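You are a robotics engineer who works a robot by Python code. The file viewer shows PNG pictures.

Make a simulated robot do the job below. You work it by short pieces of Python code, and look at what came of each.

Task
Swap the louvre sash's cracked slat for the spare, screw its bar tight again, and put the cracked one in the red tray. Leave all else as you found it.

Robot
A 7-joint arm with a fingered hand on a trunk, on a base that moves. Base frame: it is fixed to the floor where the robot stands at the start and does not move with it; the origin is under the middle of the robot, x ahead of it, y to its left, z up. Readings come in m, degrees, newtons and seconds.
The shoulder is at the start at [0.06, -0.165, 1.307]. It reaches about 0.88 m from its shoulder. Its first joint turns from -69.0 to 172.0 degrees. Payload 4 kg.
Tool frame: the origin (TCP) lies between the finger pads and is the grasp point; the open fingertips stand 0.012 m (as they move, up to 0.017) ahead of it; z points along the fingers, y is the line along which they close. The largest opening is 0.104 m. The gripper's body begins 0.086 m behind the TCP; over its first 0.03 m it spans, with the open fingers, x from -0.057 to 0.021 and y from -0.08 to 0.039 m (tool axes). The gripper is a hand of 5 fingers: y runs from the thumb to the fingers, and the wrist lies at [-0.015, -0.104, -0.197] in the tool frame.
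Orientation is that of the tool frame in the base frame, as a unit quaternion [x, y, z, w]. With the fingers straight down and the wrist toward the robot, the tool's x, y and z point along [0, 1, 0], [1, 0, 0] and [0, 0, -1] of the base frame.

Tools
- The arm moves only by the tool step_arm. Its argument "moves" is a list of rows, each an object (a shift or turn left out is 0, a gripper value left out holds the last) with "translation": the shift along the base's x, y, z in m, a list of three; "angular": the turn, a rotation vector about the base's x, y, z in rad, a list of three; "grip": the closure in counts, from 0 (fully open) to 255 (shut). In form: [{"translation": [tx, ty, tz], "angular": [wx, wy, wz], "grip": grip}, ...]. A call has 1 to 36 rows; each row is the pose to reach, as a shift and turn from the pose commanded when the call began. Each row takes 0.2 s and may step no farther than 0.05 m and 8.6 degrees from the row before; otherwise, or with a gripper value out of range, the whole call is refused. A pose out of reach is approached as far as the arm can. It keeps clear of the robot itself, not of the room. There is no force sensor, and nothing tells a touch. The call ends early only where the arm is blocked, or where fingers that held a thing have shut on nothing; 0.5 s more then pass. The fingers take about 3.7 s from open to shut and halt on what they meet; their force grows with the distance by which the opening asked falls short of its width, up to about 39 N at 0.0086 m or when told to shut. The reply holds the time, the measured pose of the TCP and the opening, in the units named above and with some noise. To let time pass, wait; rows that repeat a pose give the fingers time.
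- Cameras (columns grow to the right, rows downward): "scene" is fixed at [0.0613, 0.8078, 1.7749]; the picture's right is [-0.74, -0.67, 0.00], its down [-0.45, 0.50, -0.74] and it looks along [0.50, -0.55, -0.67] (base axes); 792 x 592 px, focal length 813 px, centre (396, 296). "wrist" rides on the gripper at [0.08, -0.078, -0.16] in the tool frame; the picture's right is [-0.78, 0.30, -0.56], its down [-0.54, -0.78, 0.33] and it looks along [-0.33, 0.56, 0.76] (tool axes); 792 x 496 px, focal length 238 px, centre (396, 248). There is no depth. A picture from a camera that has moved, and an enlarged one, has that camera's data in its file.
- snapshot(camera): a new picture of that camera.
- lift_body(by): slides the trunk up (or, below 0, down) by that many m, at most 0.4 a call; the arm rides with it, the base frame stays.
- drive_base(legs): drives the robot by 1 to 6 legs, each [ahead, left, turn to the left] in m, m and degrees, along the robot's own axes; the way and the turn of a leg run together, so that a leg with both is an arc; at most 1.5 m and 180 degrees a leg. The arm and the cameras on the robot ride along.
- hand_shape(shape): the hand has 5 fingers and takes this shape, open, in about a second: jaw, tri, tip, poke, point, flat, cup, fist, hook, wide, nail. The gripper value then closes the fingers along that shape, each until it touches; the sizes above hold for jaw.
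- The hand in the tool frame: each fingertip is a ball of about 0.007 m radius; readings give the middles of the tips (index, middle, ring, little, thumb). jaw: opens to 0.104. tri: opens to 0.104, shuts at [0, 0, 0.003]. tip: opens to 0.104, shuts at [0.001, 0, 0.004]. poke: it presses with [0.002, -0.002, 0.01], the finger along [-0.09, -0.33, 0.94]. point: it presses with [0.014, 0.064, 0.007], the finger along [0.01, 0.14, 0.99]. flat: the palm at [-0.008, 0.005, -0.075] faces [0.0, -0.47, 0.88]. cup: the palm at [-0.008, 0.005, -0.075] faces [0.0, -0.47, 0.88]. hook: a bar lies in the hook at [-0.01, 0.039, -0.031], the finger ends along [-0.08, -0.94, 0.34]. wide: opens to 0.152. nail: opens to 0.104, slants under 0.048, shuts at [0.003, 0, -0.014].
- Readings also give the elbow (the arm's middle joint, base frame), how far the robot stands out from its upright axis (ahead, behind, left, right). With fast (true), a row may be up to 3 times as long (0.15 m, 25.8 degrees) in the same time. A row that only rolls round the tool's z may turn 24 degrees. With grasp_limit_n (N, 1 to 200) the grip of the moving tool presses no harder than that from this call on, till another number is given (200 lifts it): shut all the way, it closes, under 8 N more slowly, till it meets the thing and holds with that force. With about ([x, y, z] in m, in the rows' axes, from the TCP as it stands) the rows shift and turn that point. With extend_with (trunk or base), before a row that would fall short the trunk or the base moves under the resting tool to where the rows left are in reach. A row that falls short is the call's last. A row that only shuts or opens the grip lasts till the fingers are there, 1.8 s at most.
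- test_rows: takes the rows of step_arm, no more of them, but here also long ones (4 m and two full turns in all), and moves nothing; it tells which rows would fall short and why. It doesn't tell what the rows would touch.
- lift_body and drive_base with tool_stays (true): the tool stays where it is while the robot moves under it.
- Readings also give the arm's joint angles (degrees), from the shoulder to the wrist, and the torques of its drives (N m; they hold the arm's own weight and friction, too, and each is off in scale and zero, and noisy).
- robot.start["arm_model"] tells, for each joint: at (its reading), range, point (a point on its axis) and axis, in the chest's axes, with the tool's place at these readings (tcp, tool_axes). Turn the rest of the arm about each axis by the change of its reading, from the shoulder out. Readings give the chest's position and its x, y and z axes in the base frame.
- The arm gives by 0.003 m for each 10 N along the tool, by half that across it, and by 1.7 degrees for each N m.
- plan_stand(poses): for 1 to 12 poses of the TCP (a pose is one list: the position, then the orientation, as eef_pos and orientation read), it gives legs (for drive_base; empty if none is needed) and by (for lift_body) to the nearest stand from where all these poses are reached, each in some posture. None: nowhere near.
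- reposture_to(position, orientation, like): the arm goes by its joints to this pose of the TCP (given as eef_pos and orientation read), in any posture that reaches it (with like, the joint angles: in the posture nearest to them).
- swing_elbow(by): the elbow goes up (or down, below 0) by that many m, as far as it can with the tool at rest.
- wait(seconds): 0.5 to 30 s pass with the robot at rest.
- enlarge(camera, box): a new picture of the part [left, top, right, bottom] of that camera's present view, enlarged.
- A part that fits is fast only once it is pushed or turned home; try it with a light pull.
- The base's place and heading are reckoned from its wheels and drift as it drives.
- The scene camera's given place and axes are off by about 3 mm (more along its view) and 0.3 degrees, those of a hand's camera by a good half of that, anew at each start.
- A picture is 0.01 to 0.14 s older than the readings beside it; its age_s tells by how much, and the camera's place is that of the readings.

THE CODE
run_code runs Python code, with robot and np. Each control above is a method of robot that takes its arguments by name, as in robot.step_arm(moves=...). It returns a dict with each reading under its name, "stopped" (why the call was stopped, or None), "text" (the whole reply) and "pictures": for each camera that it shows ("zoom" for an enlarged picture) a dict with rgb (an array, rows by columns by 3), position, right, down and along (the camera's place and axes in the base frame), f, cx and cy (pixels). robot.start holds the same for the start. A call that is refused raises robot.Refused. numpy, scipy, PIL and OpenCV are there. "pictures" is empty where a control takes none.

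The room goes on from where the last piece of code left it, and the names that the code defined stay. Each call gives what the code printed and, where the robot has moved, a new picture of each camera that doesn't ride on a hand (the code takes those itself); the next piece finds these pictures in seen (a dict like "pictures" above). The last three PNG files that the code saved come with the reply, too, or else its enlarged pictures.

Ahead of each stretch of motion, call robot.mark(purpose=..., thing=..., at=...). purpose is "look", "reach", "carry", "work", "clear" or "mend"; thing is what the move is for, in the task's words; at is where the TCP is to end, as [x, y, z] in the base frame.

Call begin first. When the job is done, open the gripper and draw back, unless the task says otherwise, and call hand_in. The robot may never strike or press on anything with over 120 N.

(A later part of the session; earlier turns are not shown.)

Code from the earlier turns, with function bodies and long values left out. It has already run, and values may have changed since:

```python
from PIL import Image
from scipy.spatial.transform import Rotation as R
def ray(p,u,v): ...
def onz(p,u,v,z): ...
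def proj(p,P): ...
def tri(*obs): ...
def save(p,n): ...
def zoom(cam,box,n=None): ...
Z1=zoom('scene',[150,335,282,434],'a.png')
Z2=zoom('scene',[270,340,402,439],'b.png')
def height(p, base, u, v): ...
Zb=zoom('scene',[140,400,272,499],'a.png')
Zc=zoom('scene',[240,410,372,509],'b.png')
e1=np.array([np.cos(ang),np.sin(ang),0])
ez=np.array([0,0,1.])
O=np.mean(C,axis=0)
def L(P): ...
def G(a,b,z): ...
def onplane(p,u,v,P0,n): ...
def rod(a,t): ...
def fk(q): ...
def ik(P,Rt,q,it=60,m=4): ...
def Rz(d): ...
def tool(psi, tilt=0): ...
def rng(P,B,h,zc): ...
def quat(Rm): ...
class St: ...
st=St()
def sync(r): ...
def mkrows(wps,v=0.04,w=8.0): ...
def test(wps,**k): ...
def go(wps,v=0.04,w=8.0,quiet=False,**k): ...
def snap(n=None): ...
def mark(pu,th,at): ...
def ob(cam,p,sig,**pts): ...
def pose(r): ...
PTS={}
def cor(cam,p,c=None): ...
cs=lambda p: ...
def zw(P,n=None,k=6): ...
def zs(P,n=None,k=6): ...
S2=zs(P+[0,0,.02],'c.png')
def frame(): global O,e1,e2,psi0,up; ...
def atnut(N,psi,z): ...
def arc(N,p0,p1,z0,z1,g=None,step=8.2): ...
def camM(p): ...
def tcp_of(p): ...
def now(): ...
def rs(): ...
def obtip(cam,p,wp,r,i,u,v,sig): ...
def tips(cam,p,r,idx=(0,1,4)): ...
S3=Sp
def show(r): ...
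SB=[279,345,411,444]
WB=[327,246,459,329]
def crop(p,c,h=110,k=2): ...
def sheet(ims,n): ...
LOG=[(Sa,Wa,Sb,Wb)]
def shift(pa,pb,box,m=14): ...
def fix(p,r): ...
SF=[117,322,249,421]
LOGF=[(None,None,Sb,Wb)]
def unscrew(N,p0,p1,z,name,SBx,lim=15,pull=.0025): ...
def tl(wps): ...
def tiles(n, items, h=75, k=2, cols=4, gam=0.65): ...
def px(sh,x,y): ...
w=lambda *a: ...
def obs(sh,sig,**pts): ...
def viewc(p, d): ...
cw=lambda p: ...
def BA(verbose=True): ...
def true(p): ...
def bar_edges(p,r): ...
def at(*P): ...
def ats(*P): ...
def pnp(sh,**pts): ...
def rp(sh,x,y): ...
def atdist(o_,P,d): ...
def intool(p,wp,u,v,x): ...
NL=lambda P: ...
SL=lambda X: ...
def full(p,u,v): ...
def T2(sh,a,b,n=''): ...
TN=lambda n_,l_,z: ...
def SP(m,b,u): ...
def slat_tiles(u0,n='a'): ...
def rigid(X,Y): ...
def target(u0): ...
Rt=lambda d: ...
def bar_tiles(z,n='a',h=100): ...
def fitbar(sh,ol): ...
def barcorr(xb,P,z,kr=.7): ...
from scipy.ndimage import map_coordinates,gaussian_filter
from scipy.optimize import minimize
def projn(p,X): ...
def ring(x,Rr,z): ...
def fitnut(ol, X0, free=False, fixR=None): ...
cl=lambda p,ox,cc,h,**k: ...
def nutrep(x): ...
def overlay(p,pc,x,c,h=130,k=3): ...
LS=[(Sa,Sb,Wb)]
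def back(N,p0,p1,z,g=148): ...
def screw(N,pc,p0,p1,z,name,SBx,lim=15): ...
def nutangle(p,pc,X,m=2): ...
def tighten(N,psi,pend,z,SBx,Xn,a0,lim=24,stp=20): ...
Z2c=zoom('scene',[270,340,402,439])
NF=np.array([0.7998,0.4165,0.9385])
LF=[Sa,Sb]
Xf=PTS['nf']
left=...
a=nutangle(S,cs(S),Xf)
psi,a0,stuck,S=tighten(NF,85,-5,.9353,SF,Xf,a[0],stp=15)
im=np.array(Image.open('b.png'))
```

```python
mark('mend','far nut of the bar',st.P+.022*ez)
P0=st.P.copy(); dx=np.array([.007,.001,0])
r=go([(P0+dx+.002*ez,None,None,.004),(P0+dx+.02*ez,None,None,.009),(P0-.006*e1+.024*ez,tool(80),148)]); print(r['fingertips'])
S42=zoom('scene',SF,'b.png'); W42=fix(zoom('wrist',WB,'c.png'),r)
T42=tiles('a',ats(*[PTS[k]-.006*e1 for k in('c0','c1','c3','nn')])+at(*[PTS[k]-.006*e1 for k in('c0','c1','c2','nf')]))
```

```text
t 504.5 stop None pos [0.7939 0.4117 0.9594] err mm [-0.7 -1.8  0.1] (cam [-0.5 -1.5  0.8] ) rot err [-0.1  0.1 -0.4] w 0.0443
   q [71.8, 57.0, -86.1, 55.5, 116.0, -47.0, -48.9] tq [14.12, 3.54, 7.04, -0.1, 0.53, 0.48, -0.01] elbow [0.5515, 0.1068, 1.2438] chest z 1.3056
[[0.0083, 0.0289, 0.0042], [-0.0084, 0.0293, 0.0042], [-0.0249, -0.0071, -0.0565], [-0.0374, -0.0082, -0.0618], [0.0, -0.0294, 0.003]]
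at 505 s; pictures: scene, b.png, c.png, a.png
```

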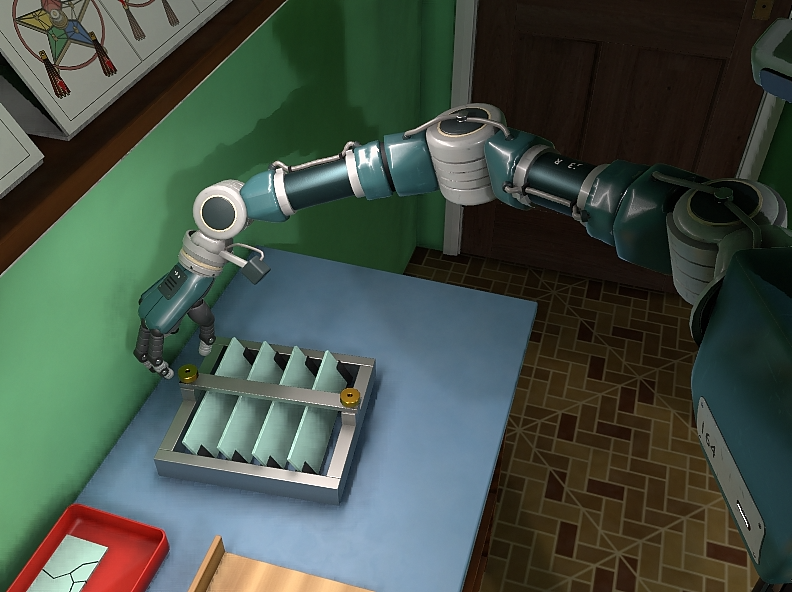

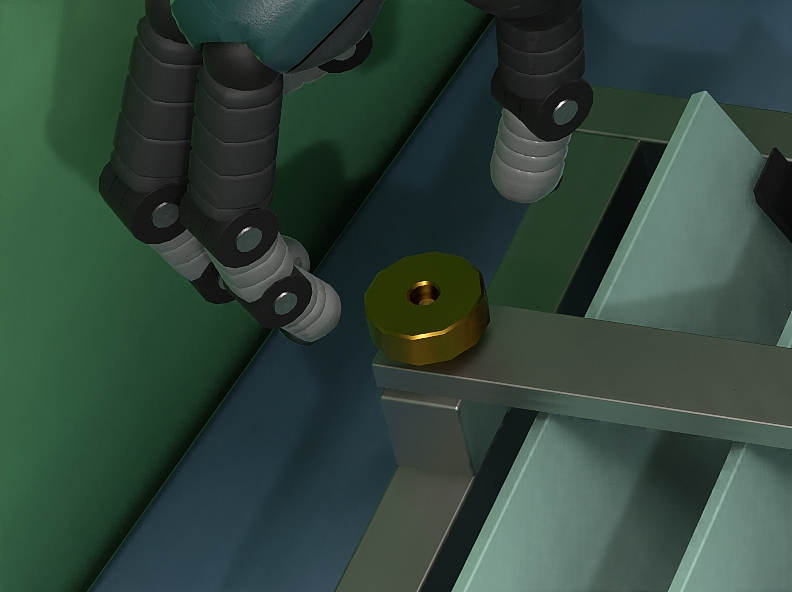

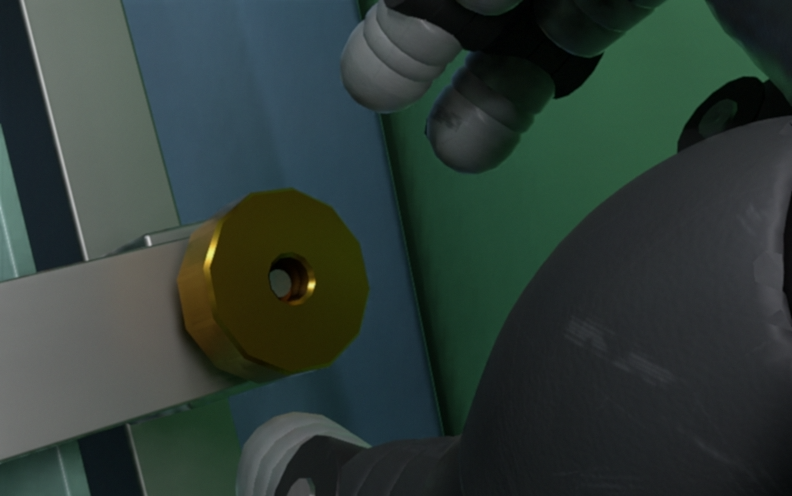

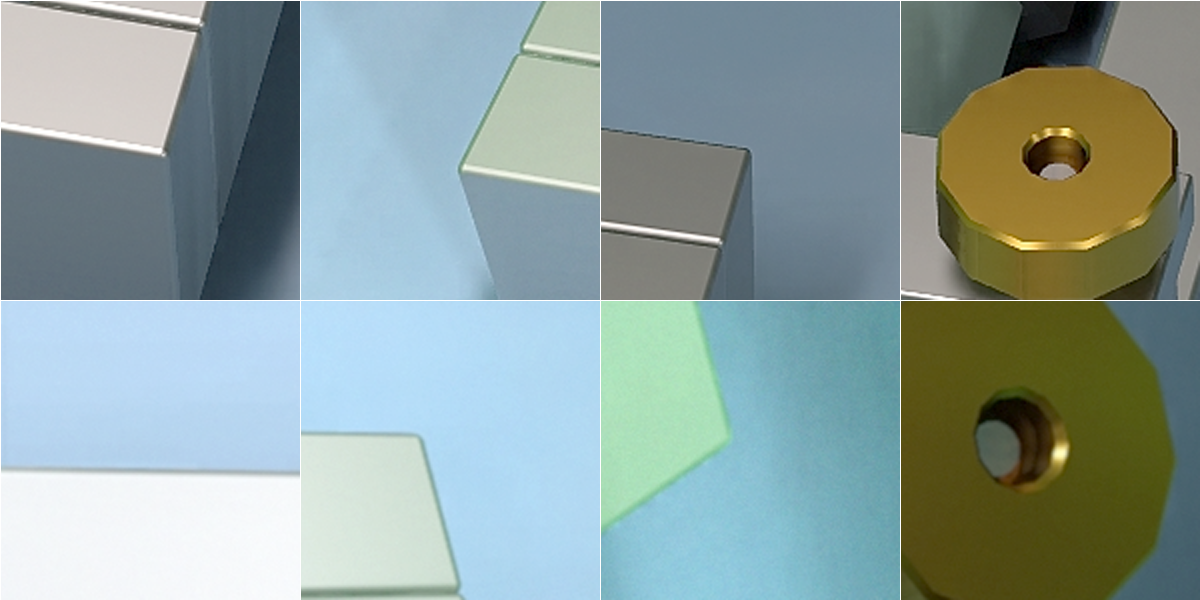

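```python
old=[onz(cs(Zc),550,466,.8903),onz(cs(Zb),54,339,.8903),onz(cs(Z2),609,109,.8903),onz(cs(Z2),450,324,.9385)]
new=[onz(*rp(T42,166,155),.8903),onz(*rp(T42,459,169),.8903),onz(*rp(T42,750,151),.8903),onz(*rp(T42,1056,153),.9385)]
Rr,t=rigid(old,new); mv=lambda X:Rr@X+t
print(np.degrees(R.from_matrix(Rr).as_rotvec()),L(mv(O+.89*ez)))
Xf2=onz(cs(S42),423.5,293.5,.9385); print(L(Xf2),L(mv(Xf)),proj(cs(S42),mv(Xf)),nutangle(S42,cs(S42),Xf2))
P,Rm=tcp_of(W42); Xw=onz(cw(W42),293,278,.9385); print(Xw-Xf2,nutangle(W42,cw(W42),Xw))
# sub-pixel height: nut hole against the post below it
def reg(pa,pb,box,guess):
    l,t_,r_,b=box; f=lambda p:gaussian_filter(np.sqrt(p['rgb'].astype(float)),(.8,.8,0))
    A=f(pa)[t_:b,l:r_];Bm=f(pb);yy,xx=np.mgrid[t_:b,l:r_]
    def c(s):
        Bq=np.stack([map_coordinates(Bm[...,k],[yy+s[1],xx+s[0]],order=3) for k in range(3)],-1)
        ga=np.ravel(np.gradient(A,axis=(0,1)));gb=np.ravel(np.gradient(Bq,axis=(0,1))); return -np.corrcoef(ga,gb)[0,1]
    s=minimize(c,guess,method='Nelder-Mead',options=dict(xatol=.01,fatol=1e-5,initial_simplex=np.array(guess)+[[0,0],[1,0],[0,1]])); return s.x,-s.fun
for nm,box,X in [('hole',(180,188,222,224),onz(cs(Z1),201,205,.9385)),('post',(222,308,246,326),onz(cs(Z1),236,318,.9143)),('postbase',(165,368,200,392),onz(cs(Z1),175,378,.8903))]:
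    g=proj(cs(S42),mv(X))-proj(cs(Z1),X); s,c=reg(Z1,S42,box,g); print(nm,s-g,c)
Image.fromarray(np.hstack([crop(Z1,(201,205),40,8),crop(S42,(423,293),40,8)])).save('a.png')
```

```text
[ 0.0013 -0.0039  0.4003] [-0.0069  0.0011  0.89  ]
[0.1091 0.0021 0.9385] [0.1091 0.0019 0.9386] [423.7765 292.5366] (11.0, 1.18, (0.0, -1.0))
[-0.0004 -0.0011  0.    ] (12.0, 1.39, (-1.0, 0.0))
hole [0.2655 0.1015] 0.9110782985872163
post [0.2526 0.0416] 0.951173235309971
postbase [-1.0184  0.5833] 0.48609750486771325
at 505 s; pictures: a.png
```

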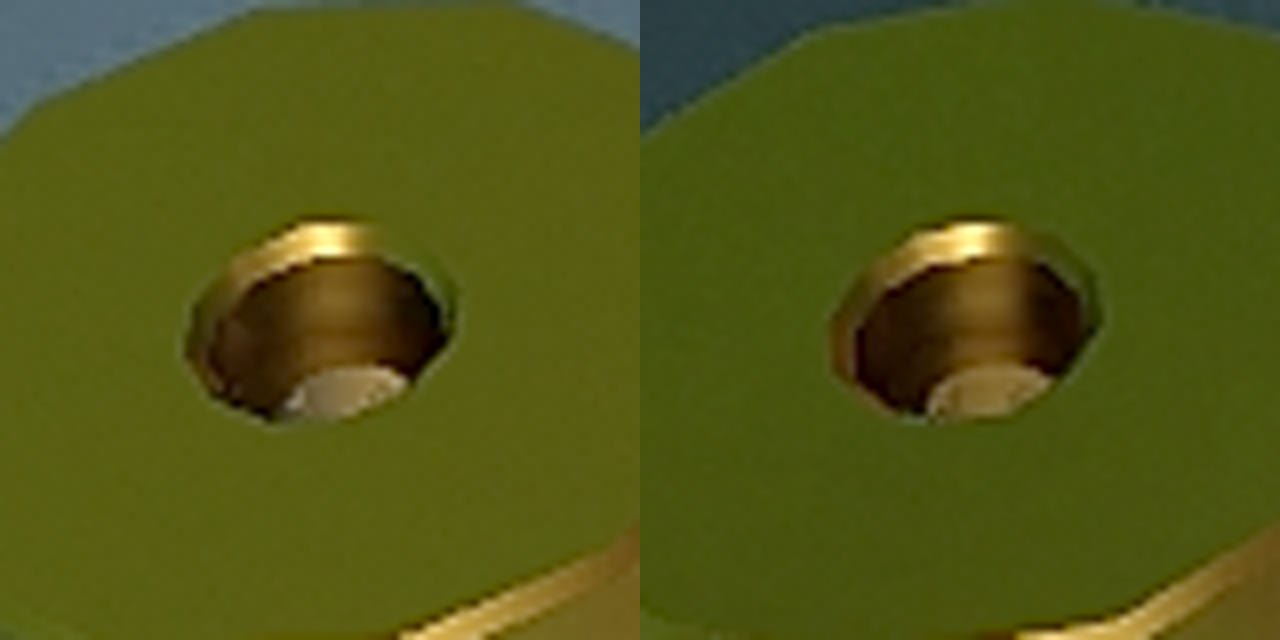

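```python
def rel(ref,p,hb,pbx,dy=0):
    g=np.array([p['cx']-ref['cx'],p['cy']-ref['cy']])
    a,c=reg(ref,p,hb,g+[dy*.33 if ref is Z1 else 0,dy]); b,c2=reg(ref,p,pbx,g); return np.round(a-g,2),np.round(b-g,2),round(c,2),round(c2,2)
for i in (0,1,2,3):
    p=LOGF[i][2]; print('far unscrew',135*(i+1),nutangle(p,cs(p),Xf+.000375*(i+1)*ez)[0],rel(Z1,p,(180,188,222,208),(222,308,246,326),-1.0*(i+1)))
for i in (1,2,3,4):
    print('far screw',-i,rel(Z1,LF[-i],(180,188,222,208),(222,308,246,326),-1.0*i))
nb=(430,307,472,328);pbx=(398,424,486,448)
for nm,p,dy in [('60',S3,-.5),('180',LOG[0][0],-1.4),('360',LOG[1][0],-2.8),('540',LOG[2][0],-4.2),('LS6',LS[6][1],-1.4),('LS7',LS[7][1],-.7),('final',Z2c,0)]:
    print('near',nm,rel(Z2,p,nb,(398,490,490,516),dy))
print(rel(Z2,Z2c,(385,275,518,380),(398,490,490,516)))
```

```text
far unscrew 135 18.0 (array([-0.16, -0.91]), array([0.26, 0.12]), np.float64(0.9), np.float64(0.96))
far unscrew 270 25.0 (array([-0.49, -1.98]), array([0.27, 0.11]), np.float64(0.91), np.float64(0.97))
far unscrew 405 7.0 (array([-0.74, -3.08]), array([0.27, 0.09]), np.float64(0.88), np.float64(0.96))
far unscrew 540 20.0 (array([-0.91, -4.23]), array([0.26, 0.08]), np.float64(0.89), np.float64(0.96))
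far screw -1 (array([-0.01, -0.86]), array([ 0.3 , -0.27]), np.float64(0.96), np.float64(0.94))
far screw -2 (array([-0.3 , -1.94]), array([ 0.3 , -0.28]), np.float64(0.93), np.float64(0.94))
far screw -3 (array([-0.57, -3.02]), array([ 0.28, -0.28]), np.float64(0.92), np.float64(0.94))
far screw -4 (array([-0.82, -4.16]), array([ 0.27, -0.29]), np.float64(0.9), np.float64(0.94))
near 60 (array([-0.42, -0.63]), array([ 0.17, -0.01]), np.float64(0.48), np.float64(0.89))
near 180 (array([-0.66, -1.59]), array([-0.03, -0.13]), np.float64(0.38), np.float64(0.84))
near 360 (array([-0.92, -3.09]), array([ 0.13, -0.27]), np.float64(0.38), np.float64(0.82))
near 540 (array([-0.85, -4.57]), array([ 0.13, -0.24]), np.float64(0.4), np.float64(0.84))
near LS6 (array([ 0.21, -1.53]), array([ 0.35, -0.66]), np.float64(0.42), np.float64(0.91))
near LS7 (array([-0.85, -0.65]), array([ 0.41, -0.6 ]), np.float64(0.4), np.float64(0.83))
near final (array([ 0.33, -0.5 ]), array([ 0.28, -0.64]), np.float64(0.95), np.float64(0.96))
(array([ 0.28, -0.5 ]), array([ 0.28, -0.64]), np.float64(0.86), np.float64(0.96))
at 505 s; pictures: none, as the robot has not moved
```

```python
Snow=zoom('scene',SB)
def ridge(p,x0,x1,y0,y1):
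    g=[p['cx']-Z2['cx'],p['cy']-Z2['cy']]; a=p['rgb'].astype(float).mean(2)[int(y0+g[1]):int(y1+g[1]),int(x0+g[0]):int(x1+g[0])]
    a=gaussian_filter(a,(.7,0)); i=a[1:-1].argmax(0)+1; j=np.arange(a.shape[1]); l,c,r_=a[i-1,j],a[i,j],a[i+1,j]
    return y0+np.mean(i+.5*(l-r_)/(l-2*c+r_))
ref=LOG[0][0]; ims=[]
for nm,p,dy in [('orig',Z2,1.4),('orig2',S2,1.4),('60',S3,.9),('180',LOG[0][0],0),('360',LOG[1][0],-1.4),('540',LOG[2][0],-2.8),('LS4',LS[4][1],-3),('LS5',LS[5][1],-1.5),('LS6',LS[6][1],0),('LS7',LS[7][1],.7),('final',Z2c,1.4)]:
    g=np.array([p['cx']-ref['cx'],p['cy']-ref['cy']]); s,c=reg(ref,p,(377,274,417,296),g+[0,dy])
    print(nm,'post line',round(ridge(p,408,425,424,442)-ridge(Z2,408,425,424,442),2),'hole',np.round(s-g,2),round(c,2),g)
    if nm in('orig','orig2','60','LS6','LS7','final'): ims.append(crop(p,np.array([397,296])+g,24,8))
Image.fromarray(np.vstack([np.hstack(ims[:3]),np.hstack(ims[3:])])).save('a.png')
```

```text
orig post line 0.0 hole [0.23 1.47] 0.38 [53.8 29.9]
orig2 post line 0.91 hole [0.17 1.53] 0.69 [ 0.  59.8]
60 post line 0.22 hole [0.14 0.94] 0.86 [0. 0.]
180 post line 0.11 hole [0. 0.] 1.0 [0. 0.]
360 post line 0.05 hole [-0.01 -1.49] 0.97 [0. 0.]
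540 post line 0.02 hole [-0.09 -2.99] 0.96 [0. 0.]
LS4 post line -0.36 hole [ 0.01 -3.07] 0.91 [0. 0.]
LS5 post line -0.41 hole [ 0.19 -1.55] 0.9 [0. 0.]
LS6 post line -0.45 hole [ 0.17 -0.08] 0.88 [0. 0.]
LS7 post line -0.55 hole [0.19 0.76] 0.8 [0. 0.]
final post line -0.65 hole [0.24 0.94] 0.47 [53.8 29.9]
at 505 s; pictures: a.png
```

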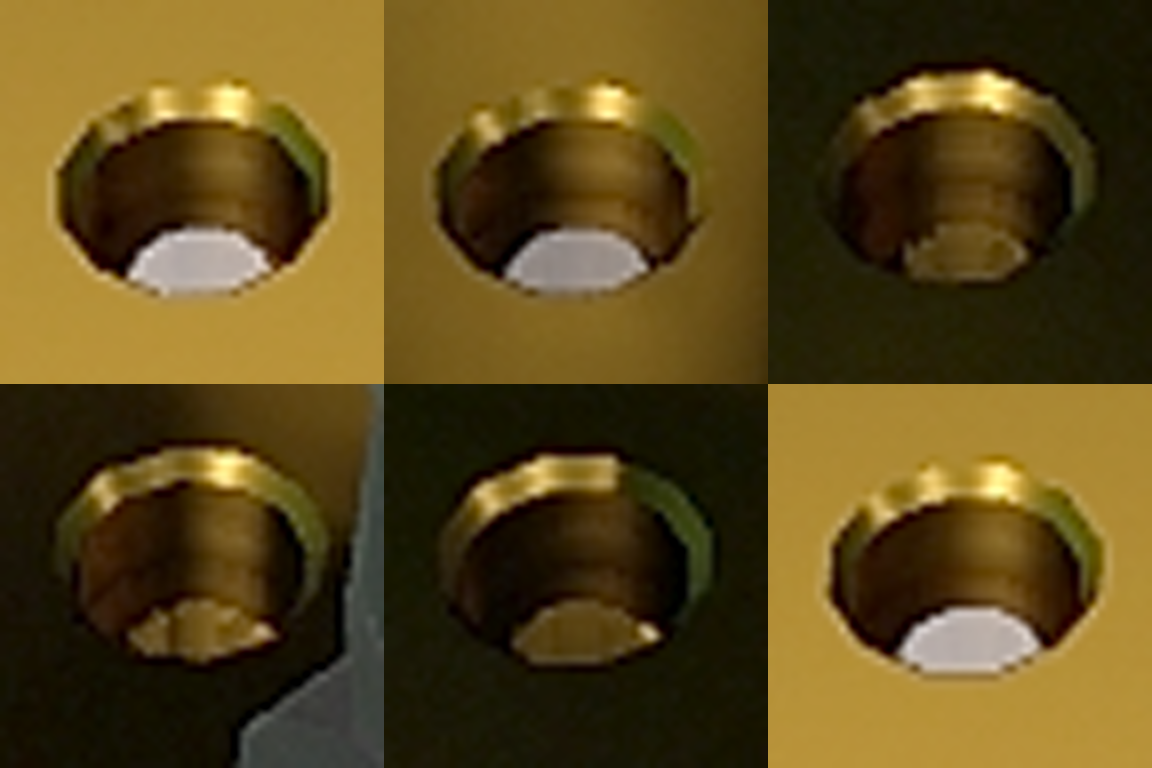

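```python
PE=G(-.14,-.16,1.05)
mark('clear','louvre sash',PE)
p=[(st.P+.03*ez-.015*e1,tool(78),140),(G(0,-.06,1.03),tool(62),60),(PE,tool(46),0)]
rows,_=mkrows(p); t=robot.test_rows(moves=rows)['text']; print(t)
assert t.startswith('every')
r=go(p,grasp_limit_n=200)
r=robot.wait(seconds=1.5); print(r['gripper_width'])
zoom('scene',[130,310,400,512],'a.png'); snap('b.png'); zoom('scene',[0,394,264,592],'c.png');
```

```text
every row is in reach
fingertips at the last pose, as now bent (base frame): [[0.674, 0.173, 1.047], [0.686, 0.161, 1.047], [0.673, 0.124, 1.107], [0.68, 0.115, 1.113], [0.639, 0.125, 1.048]]
t 507.0 stop None pos [0.6594 0.1478 1.051 ] err mm [ 0.1 -0.6  1. ] (cam [-0.7  0.8  2.7] ) rot err [ 0.3 -0.2 -0. ] w 0.1012
   q [77.9, 114.4, -91.5, 115.7, 87.2, -39.4, 2.6] tq [-0.62, 2.22, 8.02, -0.1, -0.1, 0.76, 0.02] elbow [0.3675, -0.1525, 1.3243] chest z 1.2997
0.1012
at 508 s; pictures: scene, a.png, b.png, c.png
```

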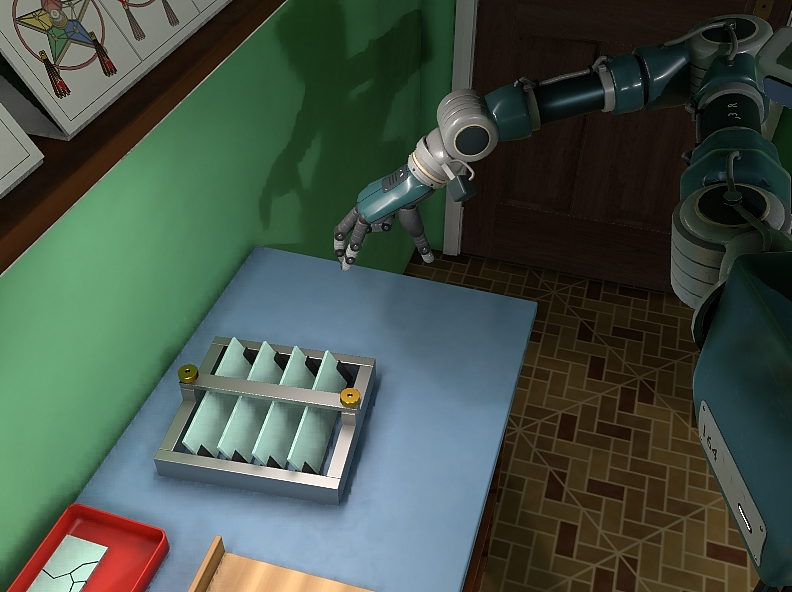

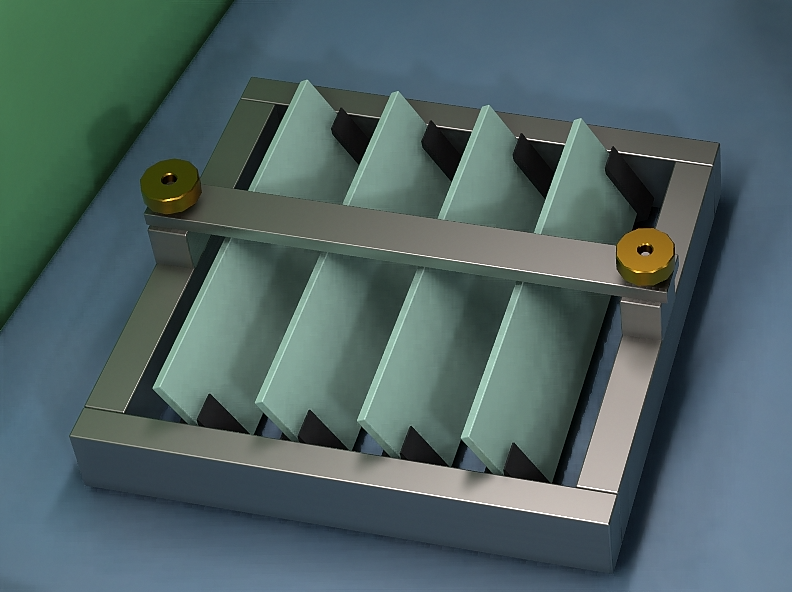

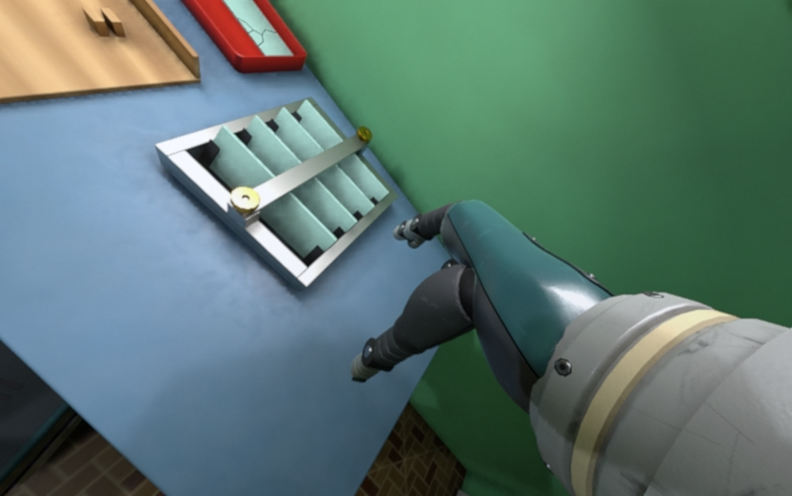

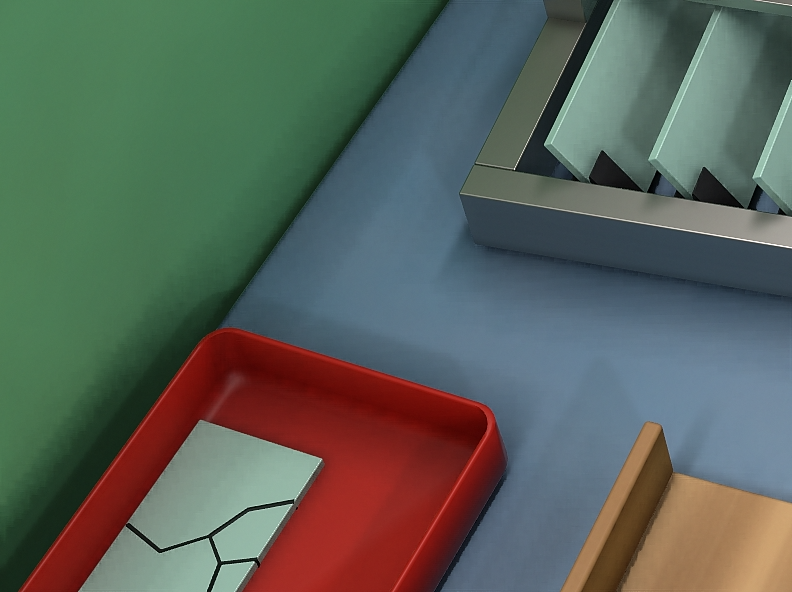

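Request:
hand_in()

```text
Handed in.
```

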